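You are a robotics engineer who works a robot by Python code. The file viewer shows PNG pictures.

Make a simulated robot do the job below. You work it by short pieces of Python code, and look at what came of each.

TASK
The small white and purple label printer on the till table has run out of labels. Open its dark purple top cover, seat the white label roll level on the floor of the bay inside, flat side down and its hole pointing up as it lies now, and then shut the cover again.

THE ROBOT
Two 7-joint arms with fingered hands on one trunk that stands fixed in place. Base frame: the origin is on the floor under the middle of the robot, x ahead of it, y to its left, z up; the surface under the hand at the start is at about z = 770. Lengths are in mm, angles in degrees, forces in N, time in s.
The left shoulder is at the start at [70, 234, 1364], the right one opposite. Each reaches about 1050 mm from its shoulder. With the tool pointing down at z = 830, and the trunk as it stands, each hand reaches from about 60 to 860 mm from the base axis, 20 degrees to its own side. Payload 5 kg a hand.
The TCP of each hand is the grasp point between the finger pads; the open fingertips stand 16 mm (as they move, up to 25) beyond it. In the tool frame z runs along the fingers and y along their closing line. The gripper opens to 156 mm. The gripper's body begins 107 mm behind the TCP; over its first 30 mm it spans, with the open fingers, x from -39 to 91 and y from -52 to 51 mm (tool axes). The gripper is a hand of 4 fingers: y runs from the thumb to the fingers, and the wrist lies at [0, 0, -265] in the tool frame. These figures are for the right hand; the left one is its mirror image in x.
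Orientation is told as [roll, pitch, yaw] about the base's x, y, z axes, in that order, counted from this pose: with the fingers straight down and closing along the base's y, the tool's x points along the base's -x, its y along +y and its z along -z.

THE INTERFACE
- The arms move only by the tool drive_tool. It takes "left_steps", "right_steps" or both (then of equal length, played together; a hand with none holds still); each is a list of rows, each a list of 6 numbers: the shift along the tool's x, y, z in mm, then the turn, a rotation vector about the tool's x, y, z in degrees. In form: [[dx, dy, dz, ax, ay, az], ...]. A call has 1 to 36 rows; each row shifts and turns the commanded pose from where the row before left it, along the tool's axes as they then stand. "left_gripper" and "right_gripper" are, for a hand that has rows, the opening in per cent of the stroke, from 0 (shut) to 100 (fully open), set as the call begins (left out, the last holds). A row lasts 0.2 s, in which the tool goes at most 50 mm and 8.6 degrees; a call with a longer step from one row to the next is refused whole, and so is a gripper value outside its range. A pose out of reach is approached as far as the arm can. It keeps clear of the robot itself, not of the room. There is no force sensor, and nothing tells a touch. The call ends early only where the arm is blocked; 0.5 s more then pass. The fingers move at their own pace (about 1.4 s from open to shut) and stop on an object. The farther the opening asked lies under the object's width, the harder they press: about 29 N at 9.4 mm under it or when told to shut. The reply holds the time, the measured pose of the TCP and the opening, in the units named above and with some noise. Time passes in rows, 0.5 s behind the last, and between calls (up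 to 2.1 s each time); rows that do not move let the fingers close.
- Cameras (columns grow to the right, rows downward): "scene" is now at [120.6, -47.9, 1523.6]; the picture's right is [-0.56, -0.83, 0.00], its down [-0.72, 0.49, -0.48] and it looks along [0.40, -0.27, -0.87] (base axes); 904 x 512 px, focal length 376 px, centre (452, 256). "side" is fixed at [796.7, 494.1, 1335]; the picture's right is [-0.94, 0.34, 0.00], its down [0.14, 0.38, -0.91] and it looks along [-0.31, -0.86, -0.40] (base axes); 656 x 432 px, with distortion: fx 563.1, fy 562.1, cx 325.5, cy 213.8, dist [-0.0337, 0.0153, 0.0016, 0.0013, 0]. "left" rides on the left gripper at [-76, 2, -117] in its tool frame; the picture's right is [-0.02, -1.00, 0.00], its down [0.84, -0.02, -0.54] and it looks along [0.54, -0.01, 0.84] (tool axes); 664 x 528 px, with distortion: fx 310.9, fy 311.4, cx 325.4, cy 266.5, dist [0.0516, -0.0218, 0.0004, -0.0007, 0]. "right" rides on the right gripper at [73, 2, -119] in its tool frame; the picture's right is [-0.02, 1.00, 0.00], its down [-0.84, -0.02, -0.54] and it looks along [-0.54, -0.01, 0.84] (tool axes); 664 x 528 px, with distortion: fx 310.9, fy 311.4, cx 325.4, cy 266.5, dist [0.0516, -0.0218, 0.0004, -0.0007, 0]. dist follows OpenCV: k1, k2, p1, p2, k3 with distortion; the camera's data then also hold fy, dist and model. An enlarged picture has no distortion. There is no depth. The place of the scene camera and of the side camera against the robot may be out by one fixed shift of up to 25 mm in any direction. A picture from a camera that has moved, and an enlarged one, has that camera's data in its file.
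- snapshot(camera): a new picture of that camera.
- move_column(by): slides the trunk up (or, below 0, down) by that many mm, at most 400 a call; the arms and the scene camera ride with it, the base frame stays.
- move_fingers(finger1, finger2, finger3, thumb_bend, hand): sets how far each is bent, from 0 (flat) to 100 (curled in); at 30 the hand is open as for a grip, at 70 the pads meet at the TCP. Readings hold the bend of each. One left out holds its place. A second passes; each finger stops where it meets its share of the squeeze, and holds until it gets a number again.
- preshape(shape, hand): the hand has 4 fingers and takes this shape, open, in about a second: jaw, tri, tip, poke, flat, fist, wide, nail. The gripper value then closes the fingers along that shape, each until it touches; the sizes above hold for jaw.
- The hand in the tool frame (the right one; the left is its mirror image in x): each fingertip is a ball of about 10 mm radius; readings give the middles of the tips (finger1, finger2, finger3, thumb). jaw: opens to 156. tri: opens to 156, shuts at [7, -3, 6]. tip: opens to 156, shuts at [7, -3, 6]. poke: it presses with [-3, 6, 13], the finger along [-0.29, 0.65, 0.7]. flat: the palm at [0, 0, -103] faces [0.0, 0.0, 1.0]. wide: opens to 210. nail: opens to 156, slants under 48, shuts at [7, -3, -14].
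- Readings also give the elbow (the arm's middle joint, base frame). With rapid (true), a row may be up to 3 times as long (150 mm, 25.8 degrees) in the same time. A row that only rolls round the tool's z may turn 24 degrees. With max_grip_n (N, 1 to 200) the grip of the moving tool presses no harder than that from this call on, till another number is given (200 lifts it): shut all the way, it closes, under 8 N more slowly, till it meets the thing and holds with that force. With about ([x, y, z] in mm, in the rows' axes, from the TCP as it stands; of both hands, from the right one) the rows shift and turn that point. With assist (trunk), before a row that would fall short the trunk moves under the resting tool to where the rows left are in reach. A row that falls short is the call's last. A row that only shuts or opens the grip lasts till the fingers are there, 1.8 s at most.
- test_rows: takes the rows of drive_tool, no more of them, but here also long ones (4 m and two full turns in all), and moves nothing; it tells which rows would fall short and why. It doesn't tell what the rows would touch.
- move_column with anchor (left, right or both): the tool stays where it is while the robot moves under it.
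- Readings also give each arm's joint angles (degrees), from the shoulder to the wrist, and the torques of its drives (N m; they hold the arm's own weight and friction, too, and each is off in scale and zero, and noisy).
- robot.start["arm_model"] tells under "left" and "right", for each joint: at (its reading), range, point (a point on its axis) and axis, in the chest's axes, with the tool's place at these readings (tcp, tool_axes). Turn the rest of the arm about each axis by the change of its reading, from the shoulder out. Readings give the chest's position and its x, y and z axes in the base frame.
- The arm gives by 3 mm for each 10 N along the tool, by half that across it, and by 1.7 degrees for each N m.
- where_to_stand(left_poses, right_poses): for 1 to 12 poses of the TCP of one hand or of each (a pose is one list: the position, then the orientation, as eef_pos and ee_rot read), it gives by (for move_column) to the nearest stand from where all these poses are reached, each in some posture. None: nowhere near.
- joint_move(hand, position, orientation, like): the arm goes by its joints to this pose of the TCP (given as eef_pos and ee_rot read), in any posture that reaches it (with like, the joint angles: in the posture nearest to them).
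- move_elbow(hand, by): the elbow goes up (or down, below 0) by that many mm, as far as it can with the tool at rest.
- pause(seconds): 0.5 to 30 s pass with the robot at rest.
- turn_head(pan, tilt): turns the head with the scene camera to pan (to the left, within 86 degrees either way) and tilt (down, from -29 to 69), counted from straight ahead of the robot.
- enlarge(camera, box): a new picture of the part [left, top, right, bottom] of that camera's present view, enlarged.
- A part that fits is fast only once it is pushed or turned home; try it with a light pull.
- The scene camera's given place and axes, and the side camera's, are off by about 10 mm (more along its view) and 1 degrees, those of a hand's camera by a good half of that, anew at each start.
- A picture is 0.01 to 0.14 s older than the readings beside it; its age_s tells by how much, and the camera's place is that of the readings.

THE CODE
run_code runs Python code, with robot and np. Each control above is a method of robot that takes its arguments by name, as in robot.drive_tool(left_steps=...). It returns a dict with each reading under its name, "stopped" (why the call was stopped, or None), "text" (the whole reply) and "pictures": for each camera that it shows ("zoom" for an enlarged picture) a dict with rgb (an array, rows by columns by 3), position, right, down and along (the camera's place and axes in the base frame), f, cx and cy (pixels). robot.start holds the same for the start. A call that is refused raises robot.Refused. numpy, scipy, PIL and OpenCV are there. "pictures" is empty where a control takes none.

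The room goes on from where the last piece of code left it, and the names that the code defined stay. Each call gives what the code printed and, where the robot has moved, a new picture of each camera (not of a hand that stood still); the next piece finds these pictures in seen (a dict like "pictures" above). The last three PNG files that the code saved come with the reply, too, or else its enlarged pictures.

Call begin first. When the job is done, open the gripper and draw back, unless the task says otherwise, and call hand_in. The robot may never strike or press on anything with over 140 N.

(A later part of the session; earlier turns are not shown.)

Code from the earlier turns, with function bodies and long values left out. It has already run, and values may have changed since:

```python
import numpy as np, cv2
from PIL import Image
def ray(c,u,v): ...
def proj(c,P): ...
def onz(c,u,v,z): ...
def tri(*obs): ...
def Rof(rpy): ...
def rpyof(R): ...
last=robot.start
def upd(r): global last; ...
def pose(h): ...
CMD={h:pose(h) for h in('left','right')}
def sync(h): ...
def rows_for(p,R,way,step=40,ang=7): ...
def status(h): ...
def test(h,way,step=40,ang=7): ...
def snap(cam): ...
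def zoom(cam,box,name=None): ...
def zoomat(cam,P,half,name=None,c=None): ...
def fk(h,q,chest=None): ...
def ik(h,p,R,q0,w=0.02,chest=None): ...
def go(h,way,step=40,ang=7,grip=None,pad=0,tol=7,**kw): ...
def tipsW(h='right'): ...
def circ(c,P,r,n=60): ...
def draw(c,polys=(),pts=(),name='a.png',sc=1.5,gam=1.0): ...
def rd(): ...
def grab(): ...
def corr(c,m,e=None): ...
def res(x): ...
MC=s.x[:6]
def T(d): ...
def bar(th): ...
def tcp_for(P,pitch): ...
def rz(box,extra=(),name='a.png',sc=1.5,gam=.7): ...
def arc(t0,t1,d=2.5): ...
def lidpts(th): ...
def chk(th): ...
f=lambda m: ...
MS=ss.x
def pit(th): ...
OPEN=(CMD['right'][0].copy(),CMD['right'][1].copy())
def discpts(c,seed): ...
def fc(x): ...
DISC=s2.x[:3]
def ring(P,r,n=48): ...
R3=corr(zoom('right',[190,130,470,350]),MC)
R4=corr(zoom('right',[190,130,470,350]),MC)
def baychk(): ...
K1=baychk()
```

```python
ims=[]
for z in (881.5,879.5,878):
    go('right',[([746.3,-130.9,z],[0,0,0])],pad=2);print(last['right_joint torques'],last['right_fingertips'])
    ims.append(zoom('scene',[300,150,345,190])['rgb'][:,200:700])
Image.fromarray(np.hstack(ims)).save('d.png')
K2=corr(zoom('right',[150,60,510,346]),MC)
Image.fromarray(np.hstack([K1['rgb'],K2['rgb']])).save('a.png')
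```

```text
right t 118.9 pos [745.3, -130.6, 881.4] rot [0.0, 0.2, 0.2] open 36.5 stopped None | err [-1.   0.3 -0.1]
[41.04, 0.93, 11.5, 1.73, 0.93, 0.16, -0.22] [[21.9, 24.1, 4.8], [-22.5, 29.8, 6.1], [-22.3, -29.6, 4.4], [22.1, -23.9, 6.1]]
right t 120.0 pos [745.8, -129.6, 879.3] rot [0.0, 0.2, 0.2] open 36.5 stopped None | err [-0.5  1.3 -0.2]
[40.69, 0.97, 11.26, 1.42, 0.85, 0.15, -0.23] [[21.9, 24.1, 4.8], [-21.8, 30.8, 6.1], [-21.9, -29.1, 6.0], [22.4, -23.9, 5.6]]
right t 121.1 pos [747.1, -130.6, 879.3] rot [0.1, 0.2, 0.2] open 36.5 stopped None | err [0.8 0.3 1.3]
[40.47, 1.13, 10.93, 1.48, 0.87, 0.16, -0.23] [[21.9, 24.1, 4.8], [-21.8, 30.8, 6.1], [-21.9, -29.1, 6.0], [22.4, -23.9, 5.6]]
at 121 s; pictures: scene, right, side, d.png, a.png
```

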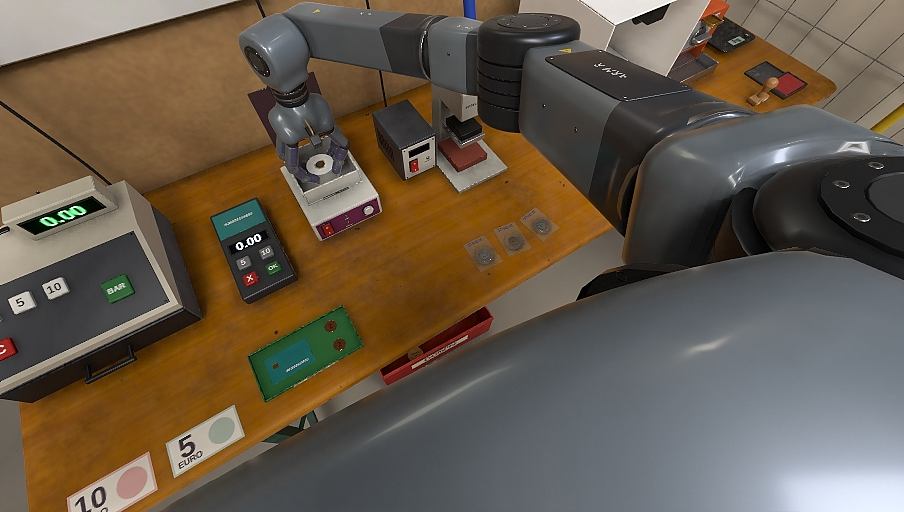

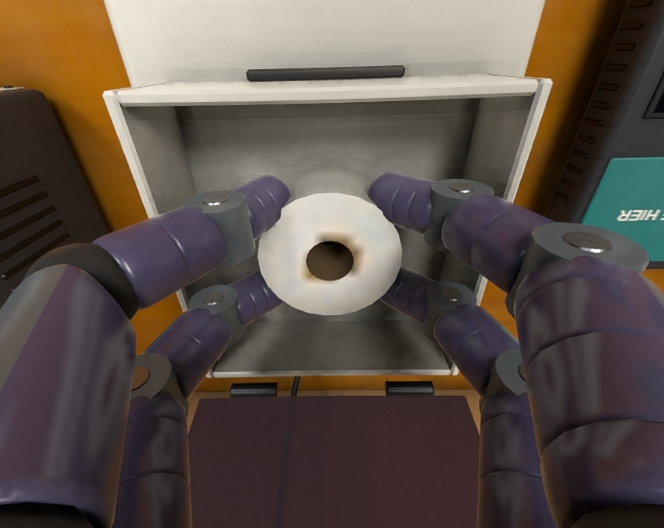

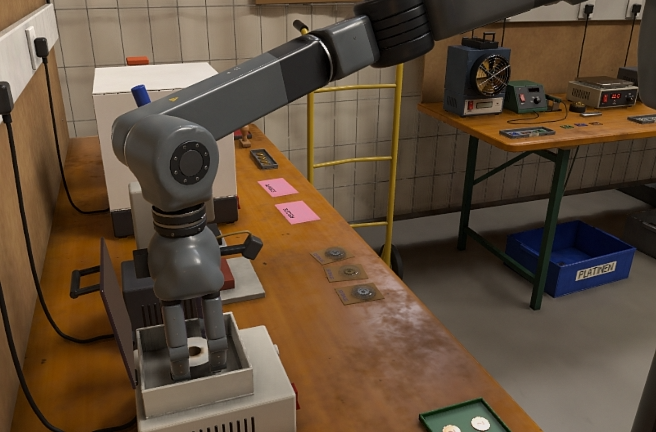

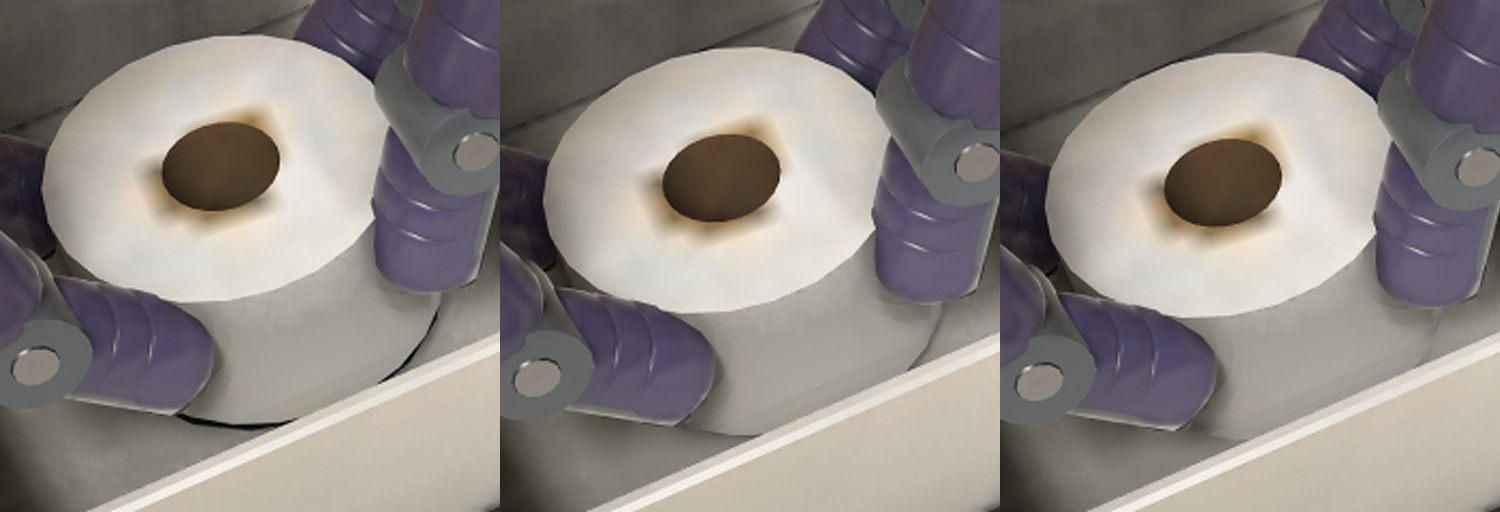

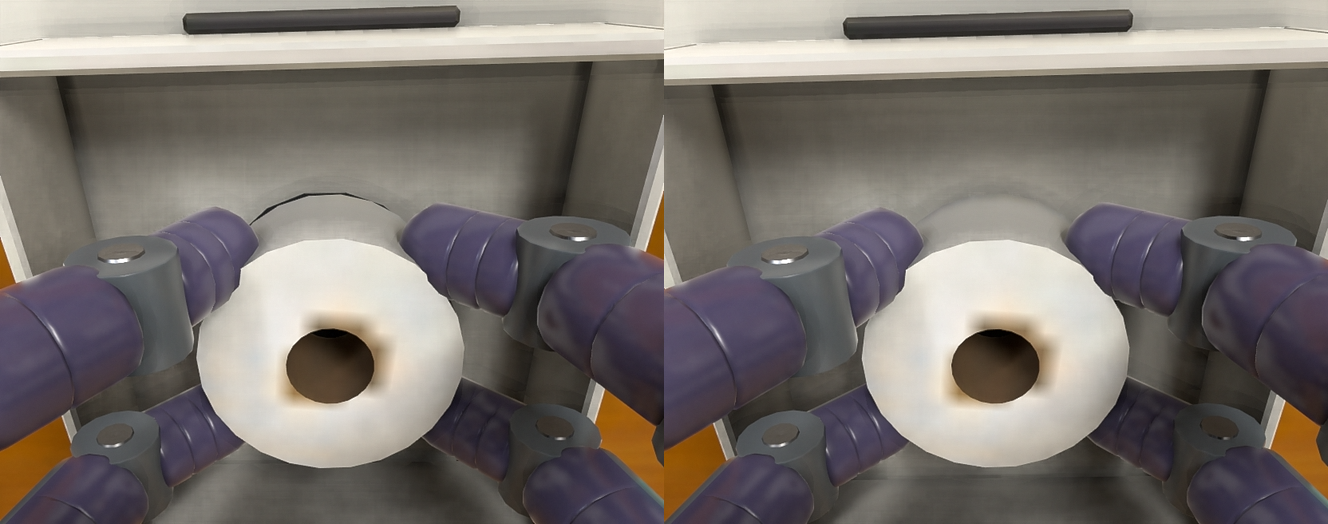

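```python
go('right',[([746.3,-130.9,877.3],[0,0,0])],pad=1);print(last['right_joint torques'])
go('right',[],grip=31.5,pad=5);print(last['right_joint torques'])
K3=baychk()
```

```text
right t 122.0 pos [747.2, -130.5, 879.3] rot [0.1, 0.2, 0.2] open 36.4 stopped None | err [0.9 0.4 2. ]
[39.9, 0.51, 10.89, 1.42, 0.89, 0.09, -0.23]
right t 124.3 pos [745.9, -130.0, 877.4] rot [0.1, 0.2, 0.1] open 50.7 stopped None | err [-0.4  0.9  0.1]
[39.53, -0.97, 11.27, 2.19, 1.19, -0.37, -0.18]
[58.0, 57.0, 58.0, 57.0] [[21.1, 34.0, 6.6], [-21.8, 34.4, 6.0], [-22.3, -33.8, 6.6], [22.1, -35.0, 6.1]] [39.53, -0.97, 11.27, 2.19, 1.19, -0.37, -0.18]
at 124 s; pictures: scene, right, side, a.png, b.png, c.png
```

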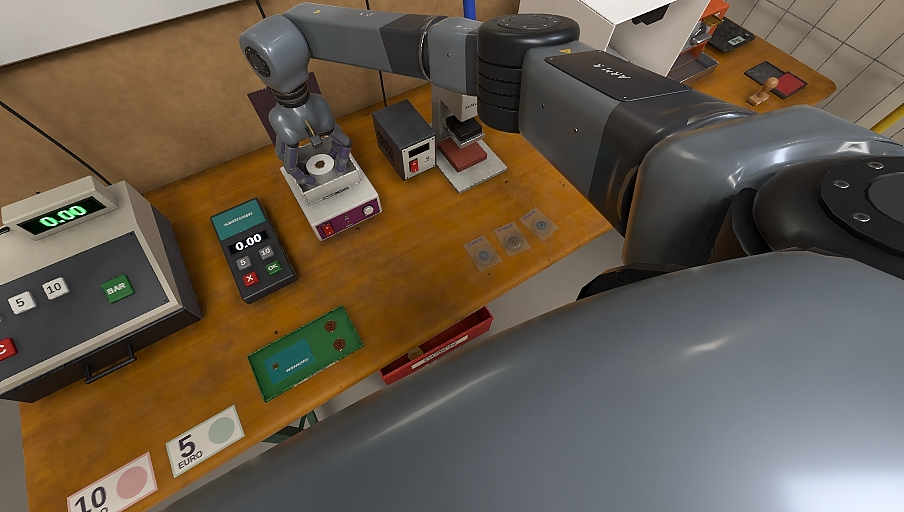

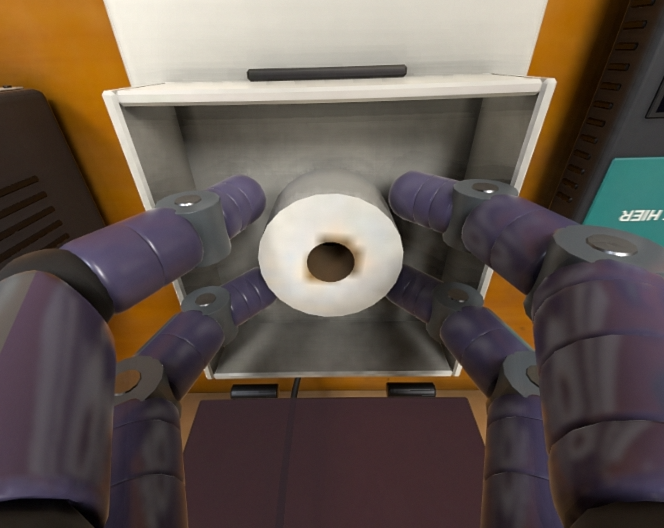

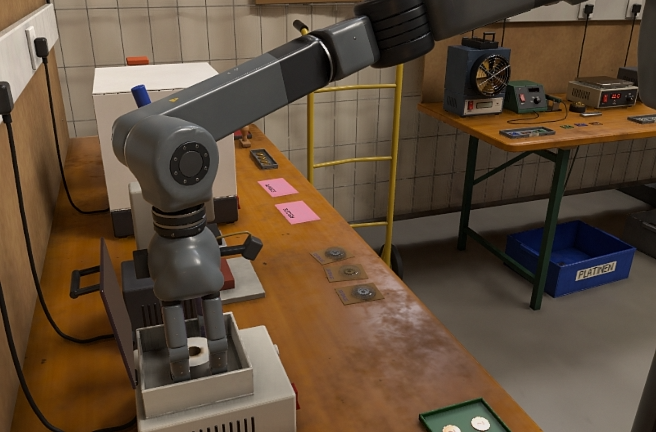

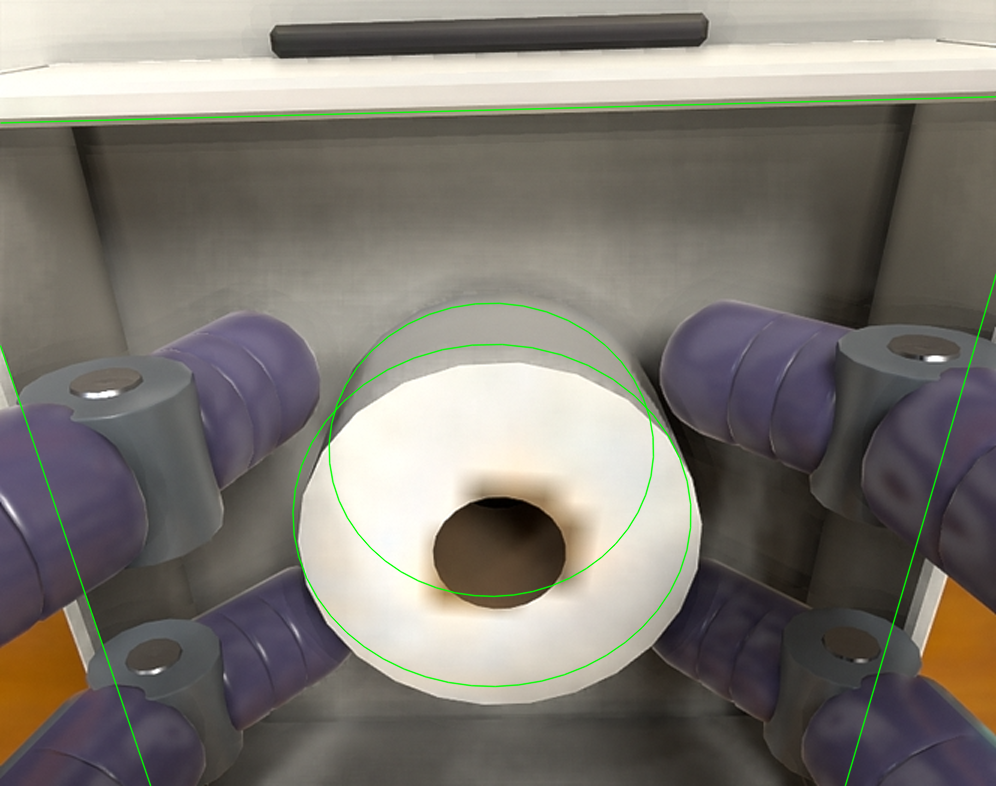

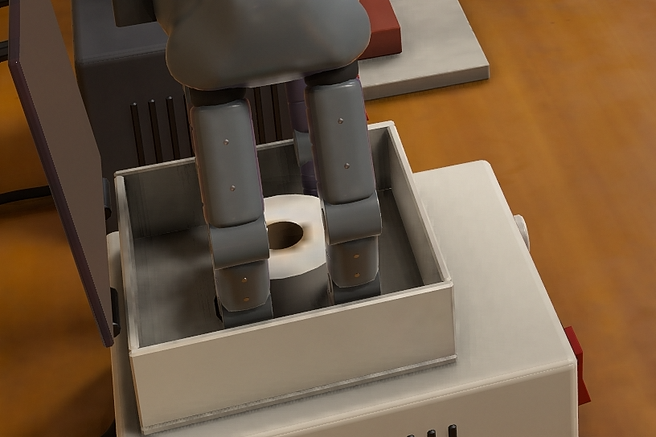

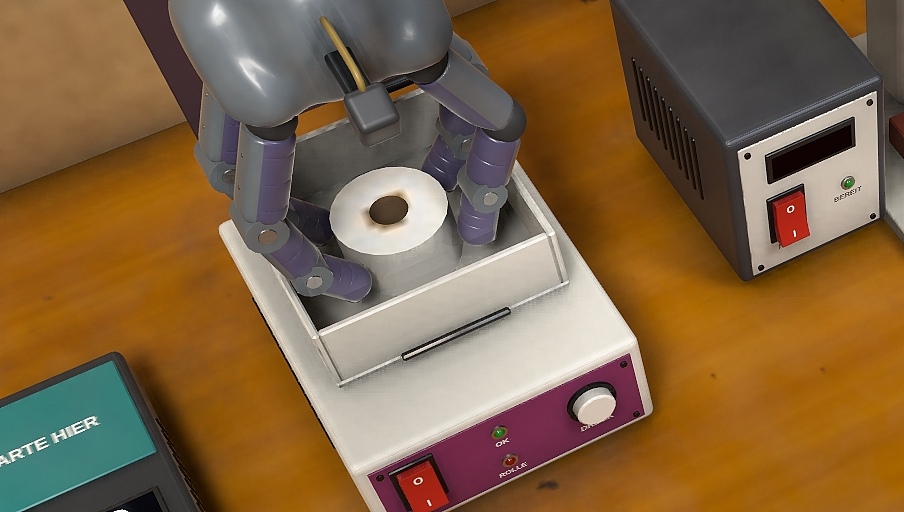

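```python
go('right',[([747,-130.6,895],[0,0,0])],step=4)
go('right',[([747,-130.6,950],[0,0,0]),([700,-130,1000],[0,3,0])],step=20,pad=1)
go('right',[],grip=70,pad=3);rd()
W4=corr(zoomat('right',[750,-130,860],130),MC)
draw(W4,[[proj(W4,q) for q in ring(DISC+[0,0,31.5],30)]],[],'a.png',sc=1.5)
Ws=corr(zoom('side',[110,270,310,420]),MS)
draw(Ws,[[proj(Ws,q) for q in ring(DISC+[0,0,31.5],30)]],[],'b.png',sc=1.5)
```

```text
right t 125.8 pos [746.9, -128.8, 894.4] rot [0.1, 0.2, 0.2] open 54.9 stopped None | err [-0.1  1.8 -0.6]
right t 127.8 pos [701.6, -129.4, 998.4] rot [0.1, 2.8, 0.1] open 49.8 stopped None | err [ 1.6  0.6 -1.6]
right t 129.5 pos [701.6, -129.4, 998.2] rot [-0.1, 2.9, -0.1] open 106.9 stopped None | err [ 1.6  0.6 -1.8]
at 130 s; pictures: scene, right, side, a.png, b.png
```

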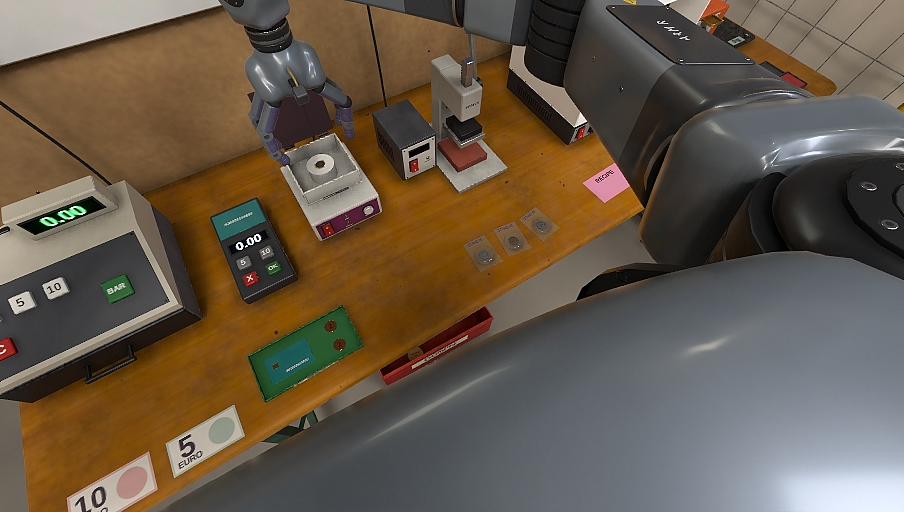

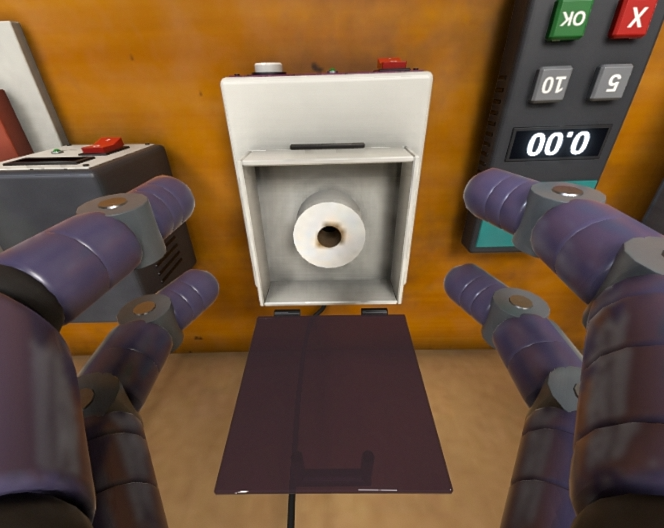

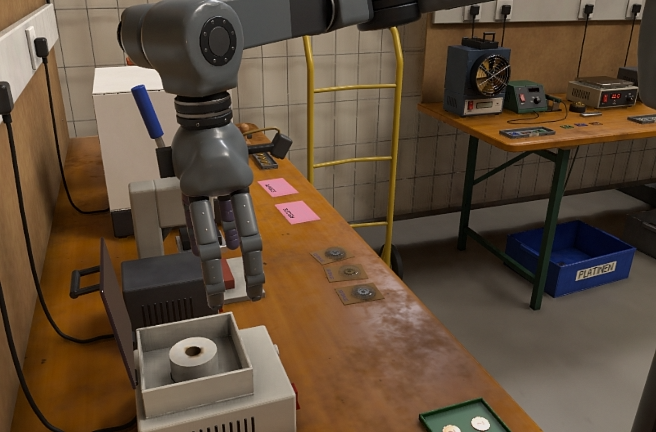

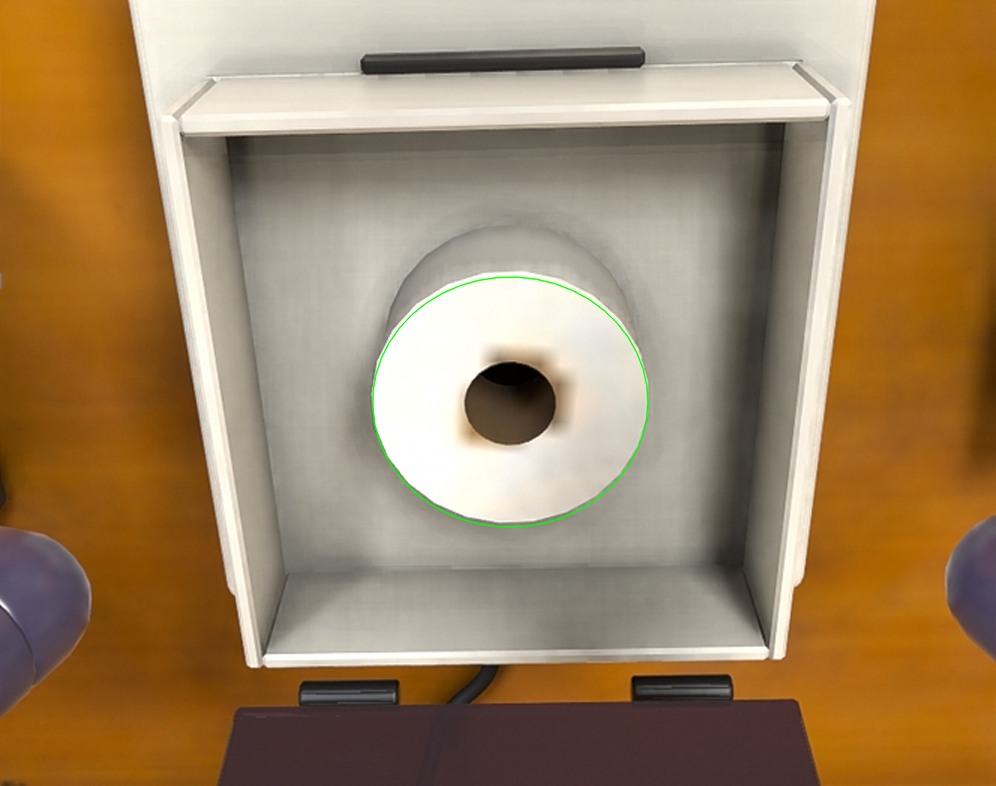

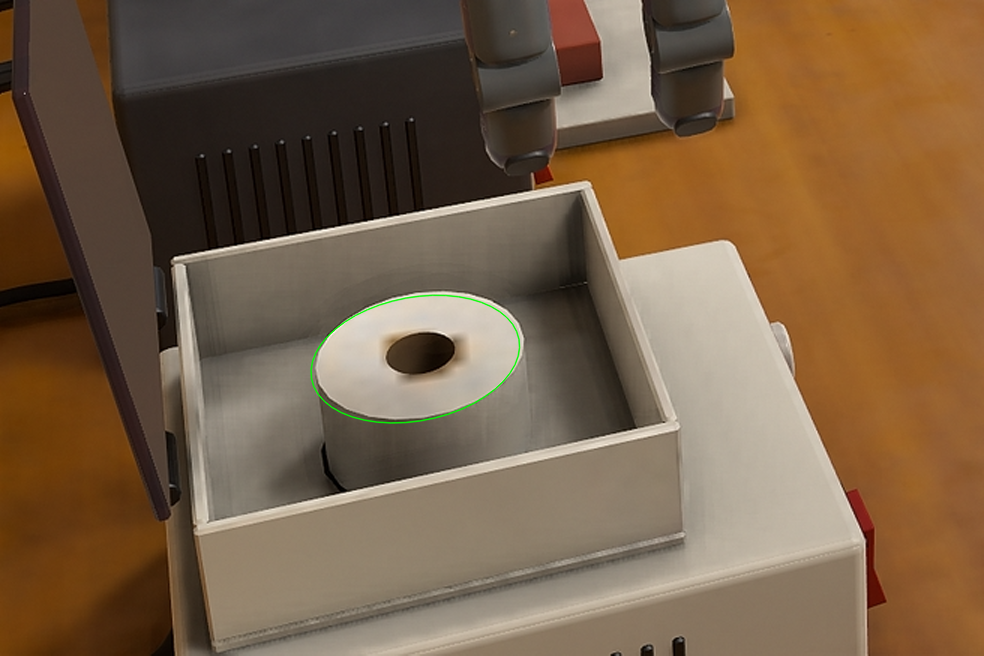

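```python
p,R=tcp_for(bar(97),pit(97));print(p,OPEN[0])
p=p+[0,0,0.5]
go('right',[([740,-130,1090],[0,-12,0]),(p-R[:,2]*72-[25,0,0],R),(p-R[:,2]*70,R)],step=25,grip=43,pad=1)
go('right',[(p-R[:,2]*35,R)],step=10,pad=2);chk(97);print(last['right_joint angles'])
```

```text
[ 886.7 -130.1 1017.8] [ 886.  -130.1 1020.5]
right t 132.5 pos [862.3, -127.7, 1083.7] rot [0.0, -20.9, 0.1] open 67.0 stopped None | err [0.8 2.4 0.1]
right t 134.2 pos [874.3, -129.4, 1050.2] rot [0.0, -21.0, 0.1] open 67.0 stopped None | err [ 0.2  0.7 -0.8]
[53.0, 53.0, 53.0, 53.0] [[21.9, 43.5, 5.3], [-22.6, 41.8, 5.3], [-21.4, -43.0, 7.0], [22.7, -43.2, 6.0]]
[80.4, 21.0, -77.9, 45.6, -111.1, 70.7, 115.0]
at 134 s; pictures: scene, right, side, a.png, b.png
```

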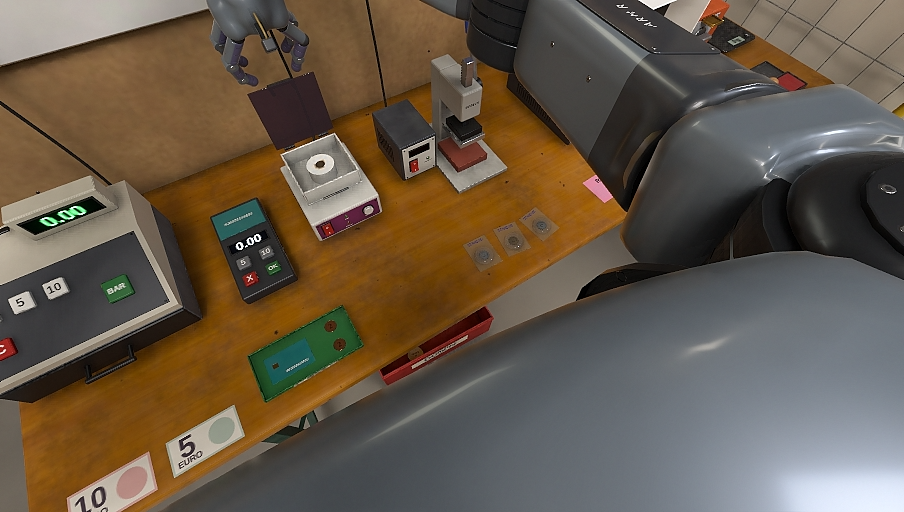

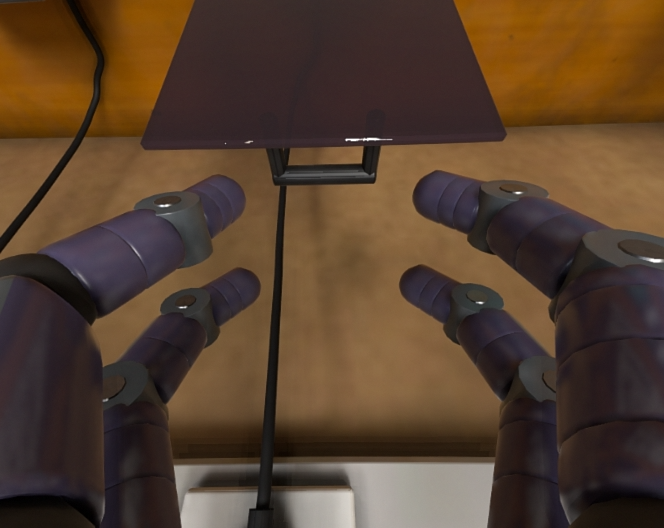

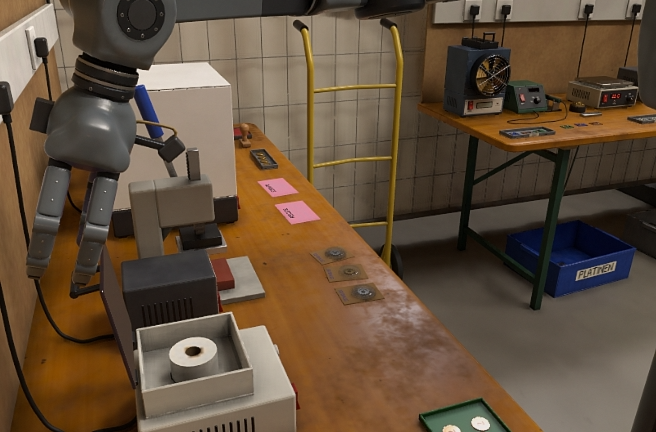

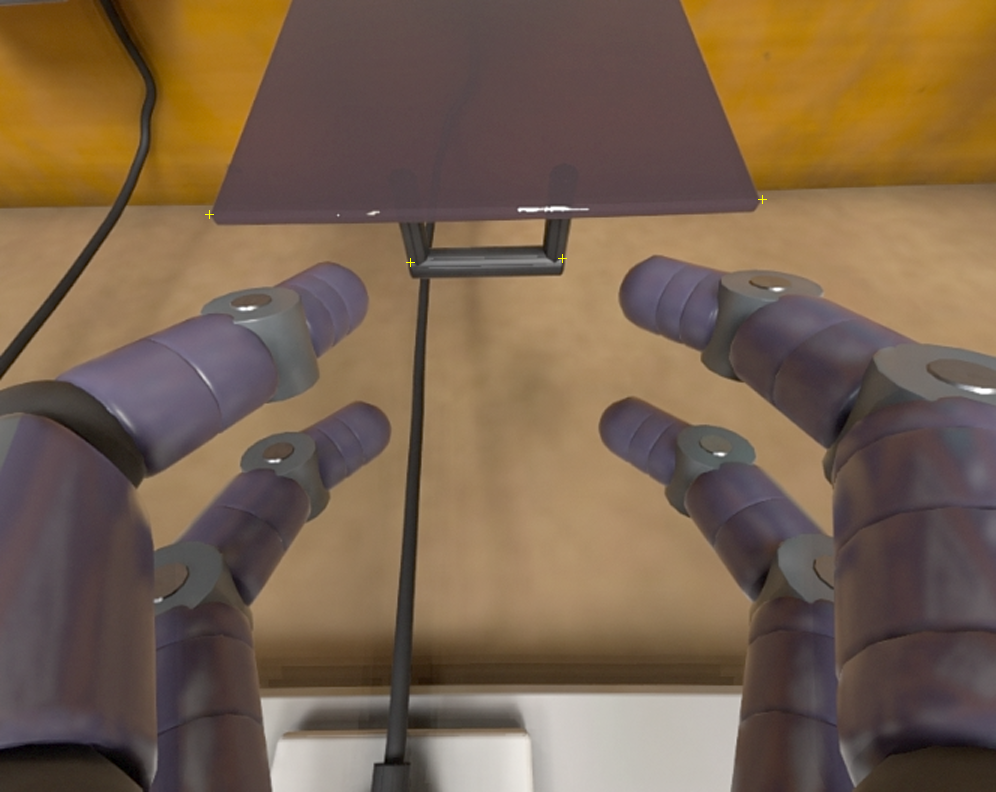

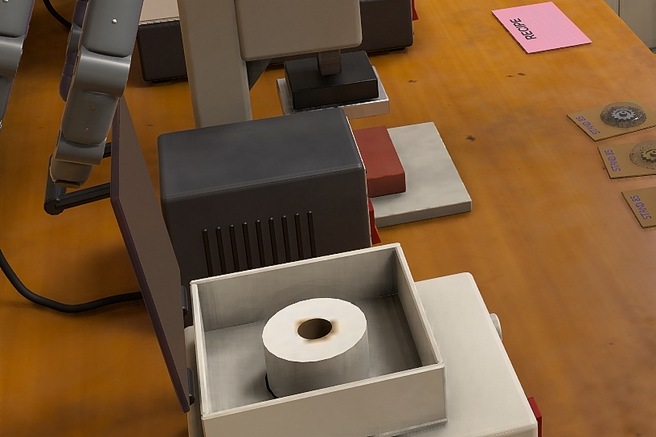

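```python
go('right',[(p+[0,-0.4,-0.5],R)],step=9,pad=2)
Zq=corr(zoom('right',[190,110,470,330]),MC)
go('right',[],grip=0,pad=8,max_grip_n=20);rd()
Zr=corr(zoom('right',[190,110,470,330]),MC)
print(last['right_bend'],last['right_fingertips'],tipsW(),bar(97))
Image.fromarray((255*(np.hstack([Zq['rgb'],Zr['rgb']])/255.)**.7).astype(np.uint8)).save('a.png')
zoom('side',[20,220,160,330],'b.png')
```

```text
right t 135.4 pos [886.1, -129.7, 1016.3] rot [0.0, -20.9, 0.2] open 67.0 stopped None | err [-0.6  0.8 -1.5]
right t 138.3 pos [886.1, -129.6, 1016.7] rot [0.0, -21.0, 0.1] open 35.9 stopped None | err [-0.6  0.9 -1.1]
[59.0, 71.0, 71.0, 57.0] [[21.6, 32.8, 4.4], [-22.0, 5.4, 4.8], [-22.2, -7.3, 4.6], [23.2, -33.4, 5.8]] [array([ 867.1,  -96. , 1003.1]), array([ 908.1, -123.4, 1018.3]), array([ 908.2, -136.1, 1018.5]), array([ 866.3, -162.2, 1001.2])] [ 868.3 -130.1 1004.3]
at 139 s; pictures: scene, right, side, a.png, b.png
```

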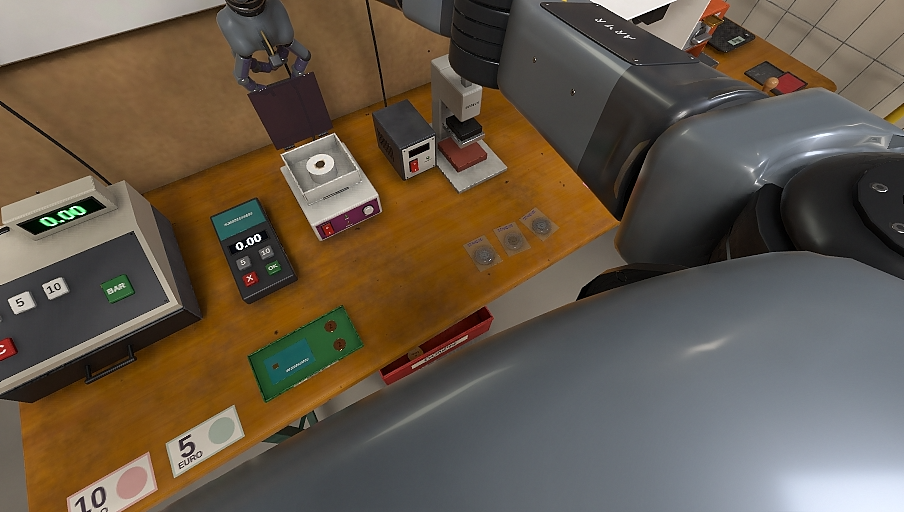

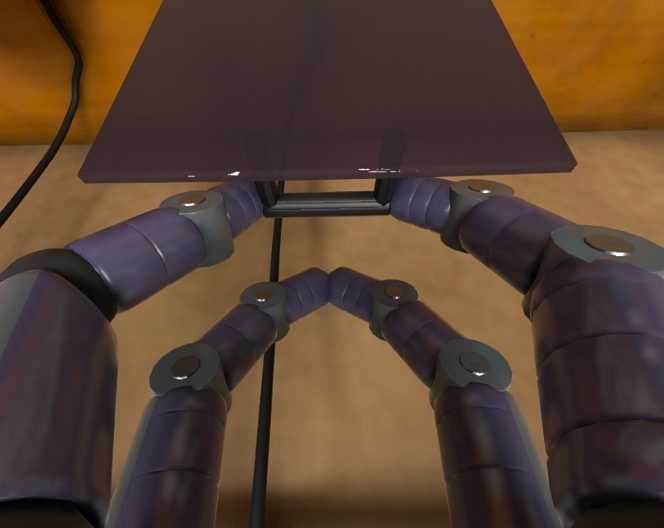

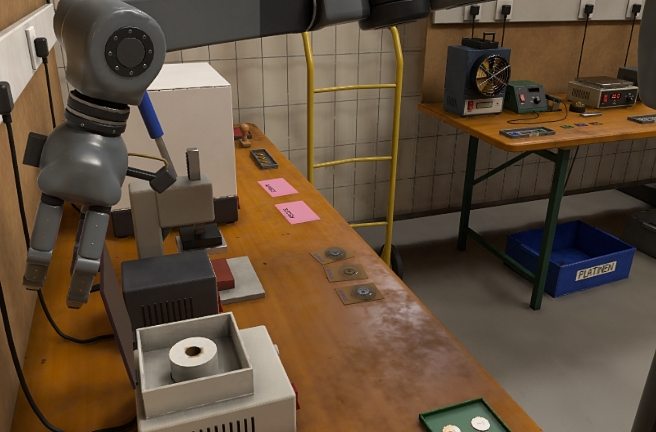

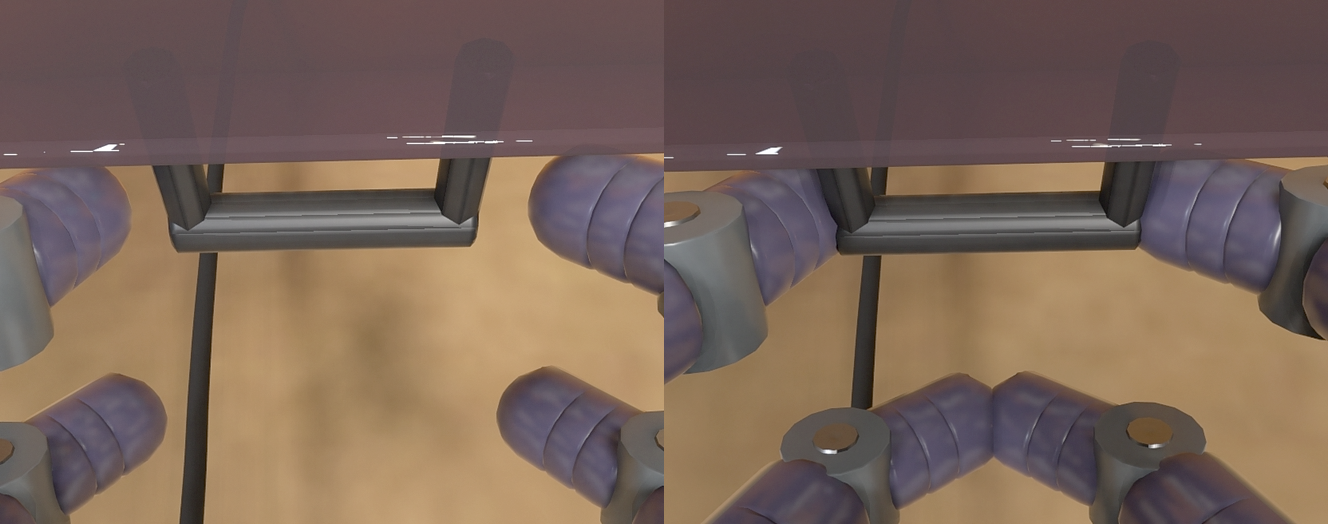

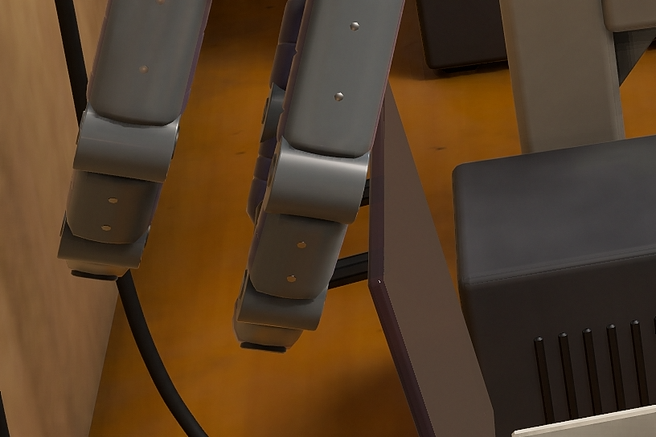

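```python
arc(97,45,2.5);chk(45);print(last['right_joint torques'])
```

```text
right t 143.8 pos [778.5, -127.6, 1013.0] rot [0.1, -27.2, 0.2] open 31.7 stopped None | err [2.  2.5 0.1]
[59.0, 71.0, 71.0, 57.0] [[22.0, 31.0, 5.8], [-22.0, 5.4, 4.8], [-22.2, -7.3, 4.6], [22.0, -32.5, 6.3]]
[39.64, 0.33, 17.3, 2.05, 1.03, -0.42, -0.23]
at 144 s; pictures: scene, right, side, a.png, b.png
```

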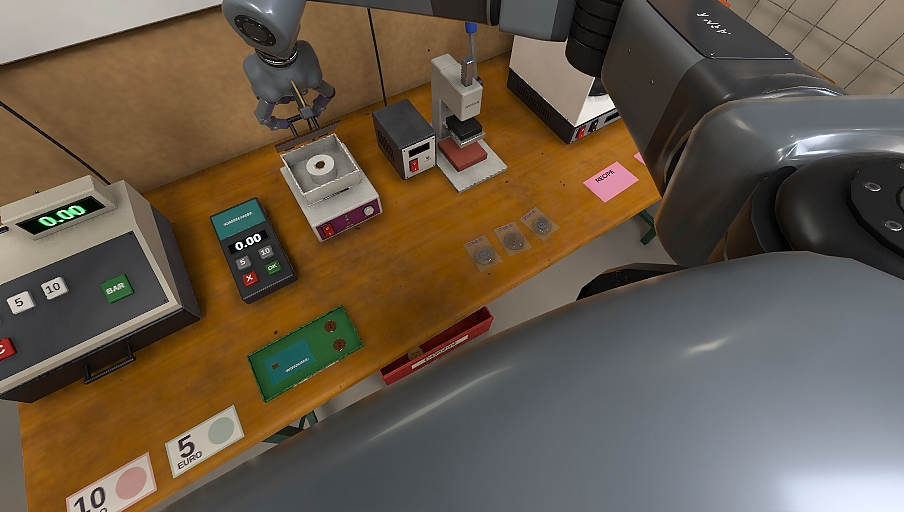

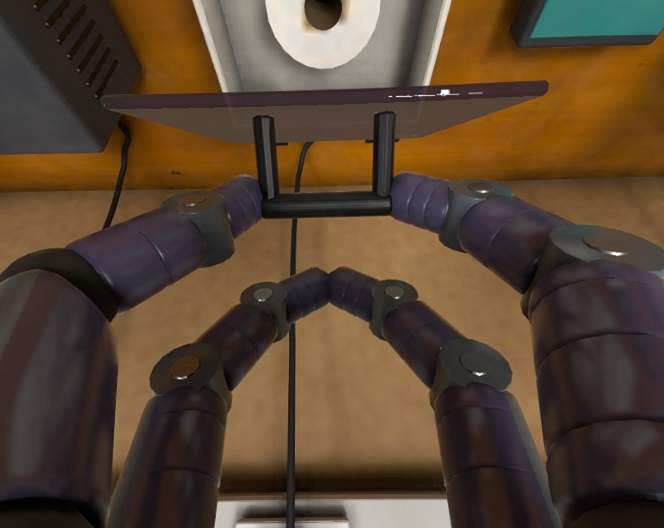

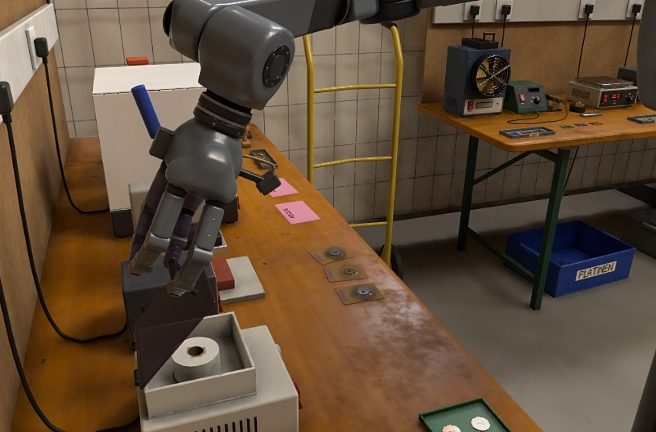

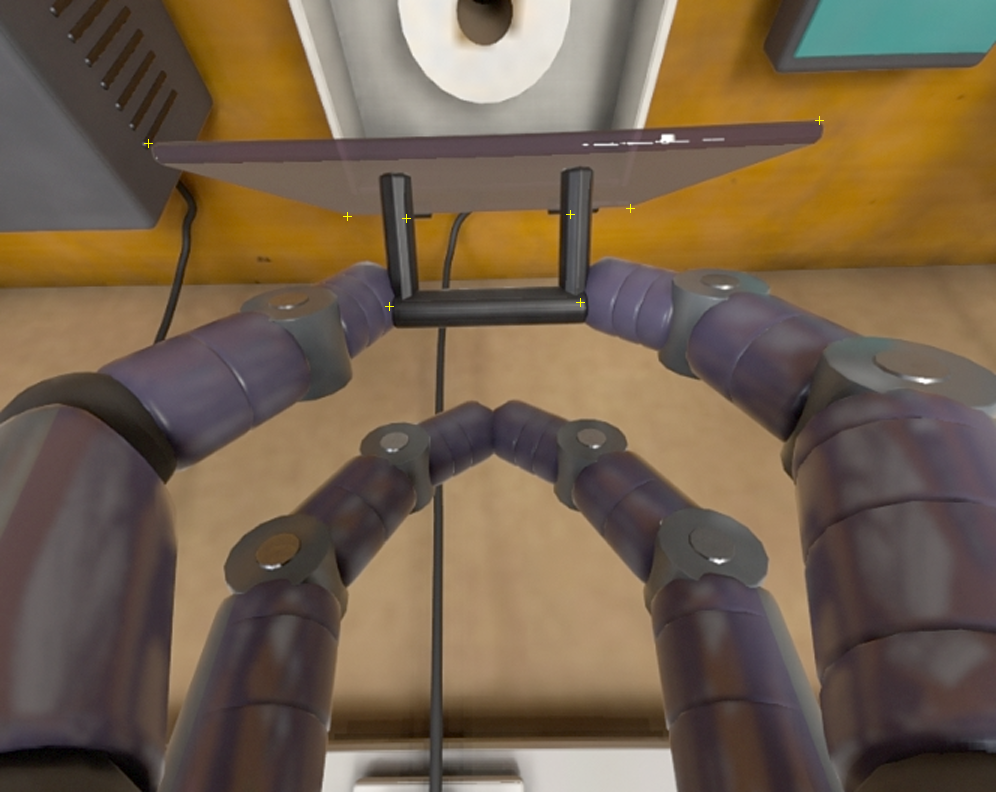

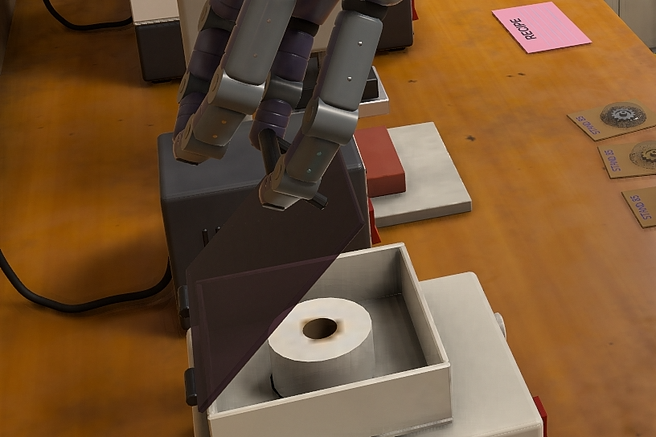

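```python
zs=corr(zoom('side',[60,200,340,400]),MS)
print('shift',onz(zs,450,365,884.5)-onz(zs,444,364,884.5),onz(zs,404,242,884.5)-onz(zs,400,243,884.5))
dx=onz(zs,450,365,884.5)-onz(zs,444,364,884.5)
H=np.array([818.6,-130.1,889.5]);HB=np.array([698.9,-130.1,922.5])
rd();c=corr(snap('right'),MC);p,R=pose('right')
uv=(np.array([490,307.5])+.5)/1.5-.5
ths=np.arange(40,52,.1);e=[abs(proj(c,bar(t))[1]-uv[1]) for t in ths];t0=ths[np.argmin(e)]
print(t0,R.T@(bar(t0)-p),p,CMD['right'][0])
```

```text
shift [-3.  2.  0.] [-2.7 -0.3  0. ]
46.10000000000009 [23.4 -2.4  4. ] [ 778.4 -127.6 1012.9] [ 776.5 -130.1 1012.9]
at 144 s; pictures: scene, side, 212_zoom.png
```

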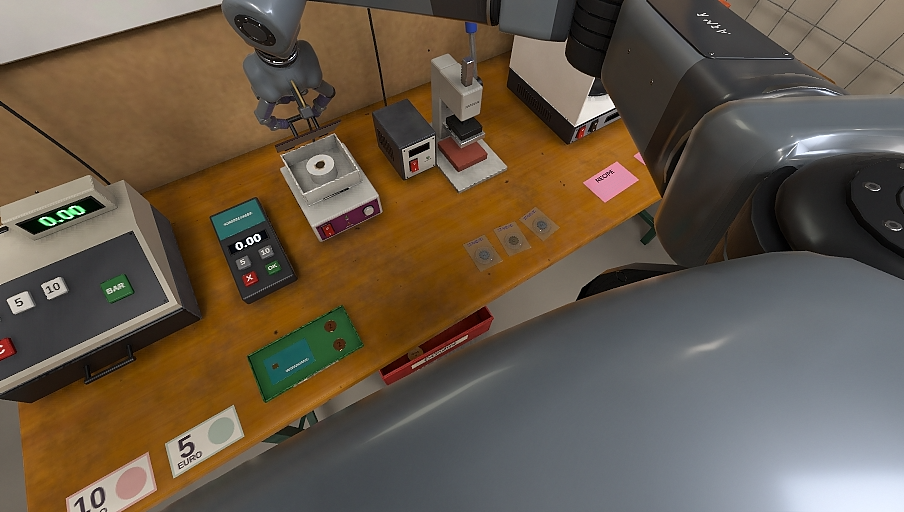

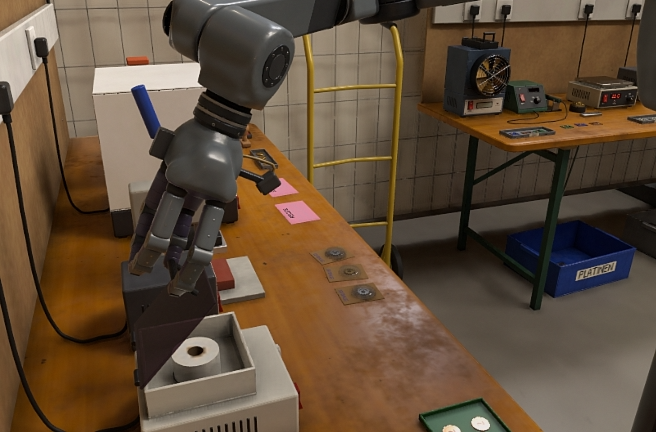

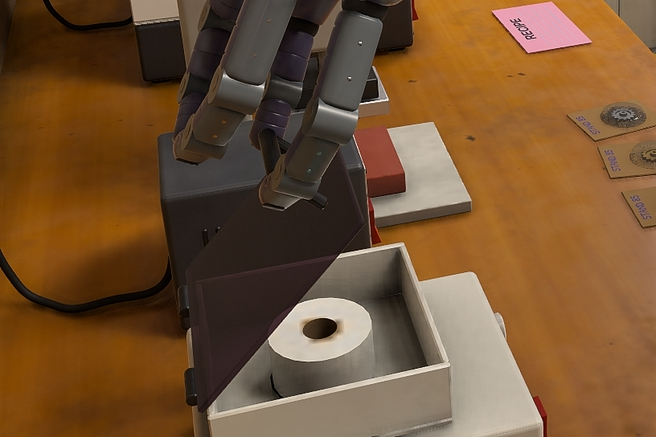

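```python
H=np.array([818.5,-129.5,889.5]);HB=np.array([698.8,-129.5,922.5]);TIP=np.array([22.6,0,4.0])
print(tcp_for(bar(46),pit(46))[0])
arc(46,10,2);chk(10);print(last['right_joint torques'])
```

```text
[ 777.4 -129.5 1012.4]
right t 148.2 pos [724.6, -129.2, 960.8] rot [0.0, -33.4, 0.3] open 31.7 stopped None | err [1.6 0.3 2.3]
[59.0, 71.0, 71.0, 57.0] [[22.0, 31.0, 5.8], [-22.0, 5.4, 4.8], [-22.2, -7.3, 4.6], [22.0, -32.5, 6.3]]
[31.68, 0.54, 15.17, 3.05, 1.01, -0.52, -0.11]
at 148 s; pictures: scene, right, side, a.png, b.png
```

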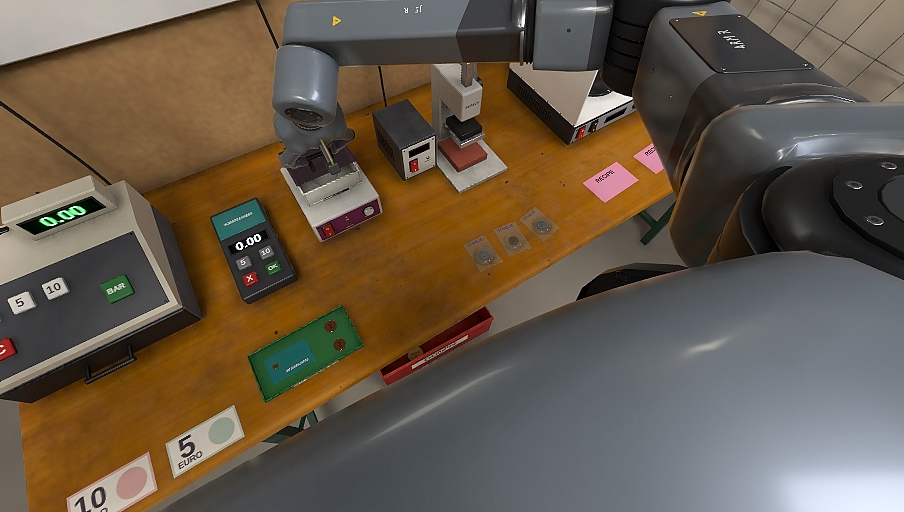

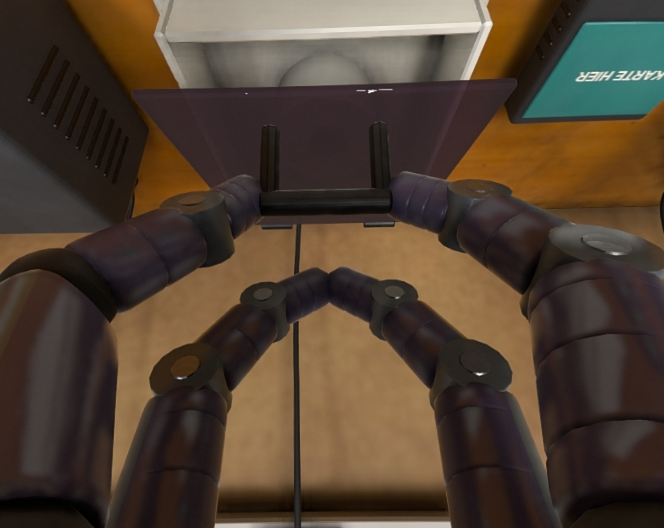

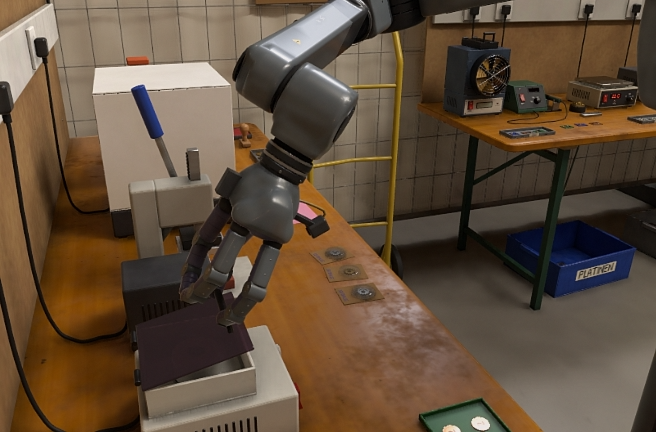

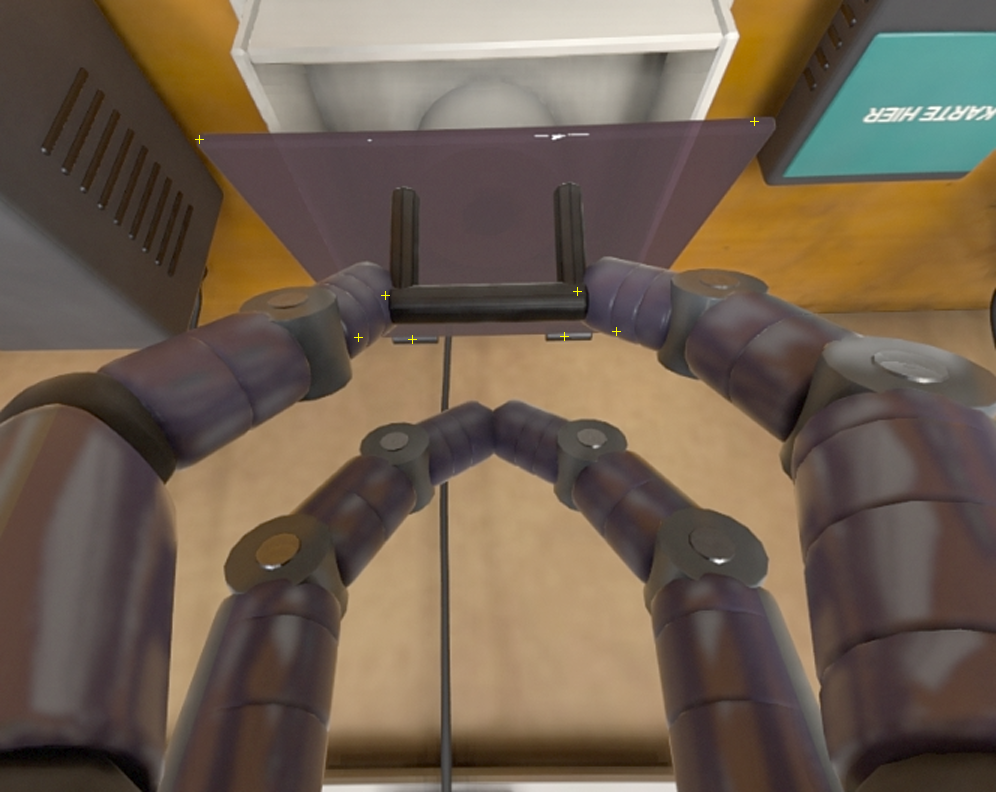

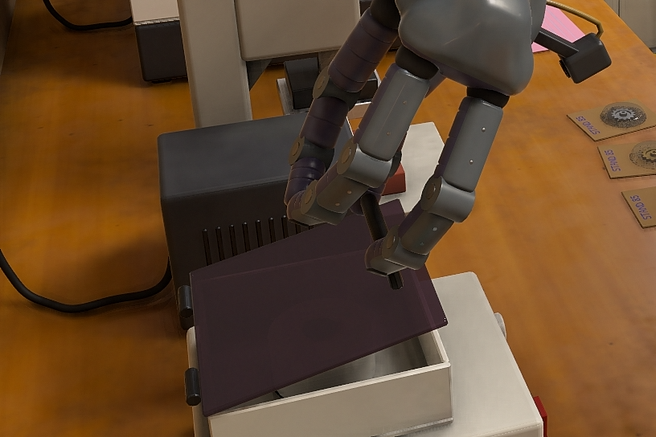

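```python
arc(10,1,1.5);print(last['right_joint torques'])
arc(1,-1.2,0.8);rd();status('right');print(last['right_joint torques'])
chk(0);zoom('side',[110,280,320,432],'c.png')
```

```text
right t 149.7 pos [718.4, -128.9, 942.0] rot [0.1, -34.7, 0.4] open 31.7 stopped None | err [2.7 0.6 1.2]
[29.93, 0.74, 14.56, 3.09, 0.98, -0.21, -0.21]
right t 150.7 pos [714.8, -128.3, 939.4] rot [0.2, -35.2, 0.2] open 31.7 stopped None | err [0.5 1.2 3.1]
right t 151.2 pos [714.8, -128.3, 939.3] rot [0.2, -35.1, 0.2] open 31.7 stopped None | err [0.5 1.2 3. ]
[30.74, 0.07, 14.63, 2.77, 0.91, -0.54, -0.2]
[59.0, 71.0, 71.0, 57.0] [[23.1, 31.3, 4.7], [-22.0, 5.4, 4.8], [-22.2, -7.3, 4.6], [22.0, -32.5, 6.3]]
at 151 s; pictures: scene, right, side, a.png, b.png, c.png
```

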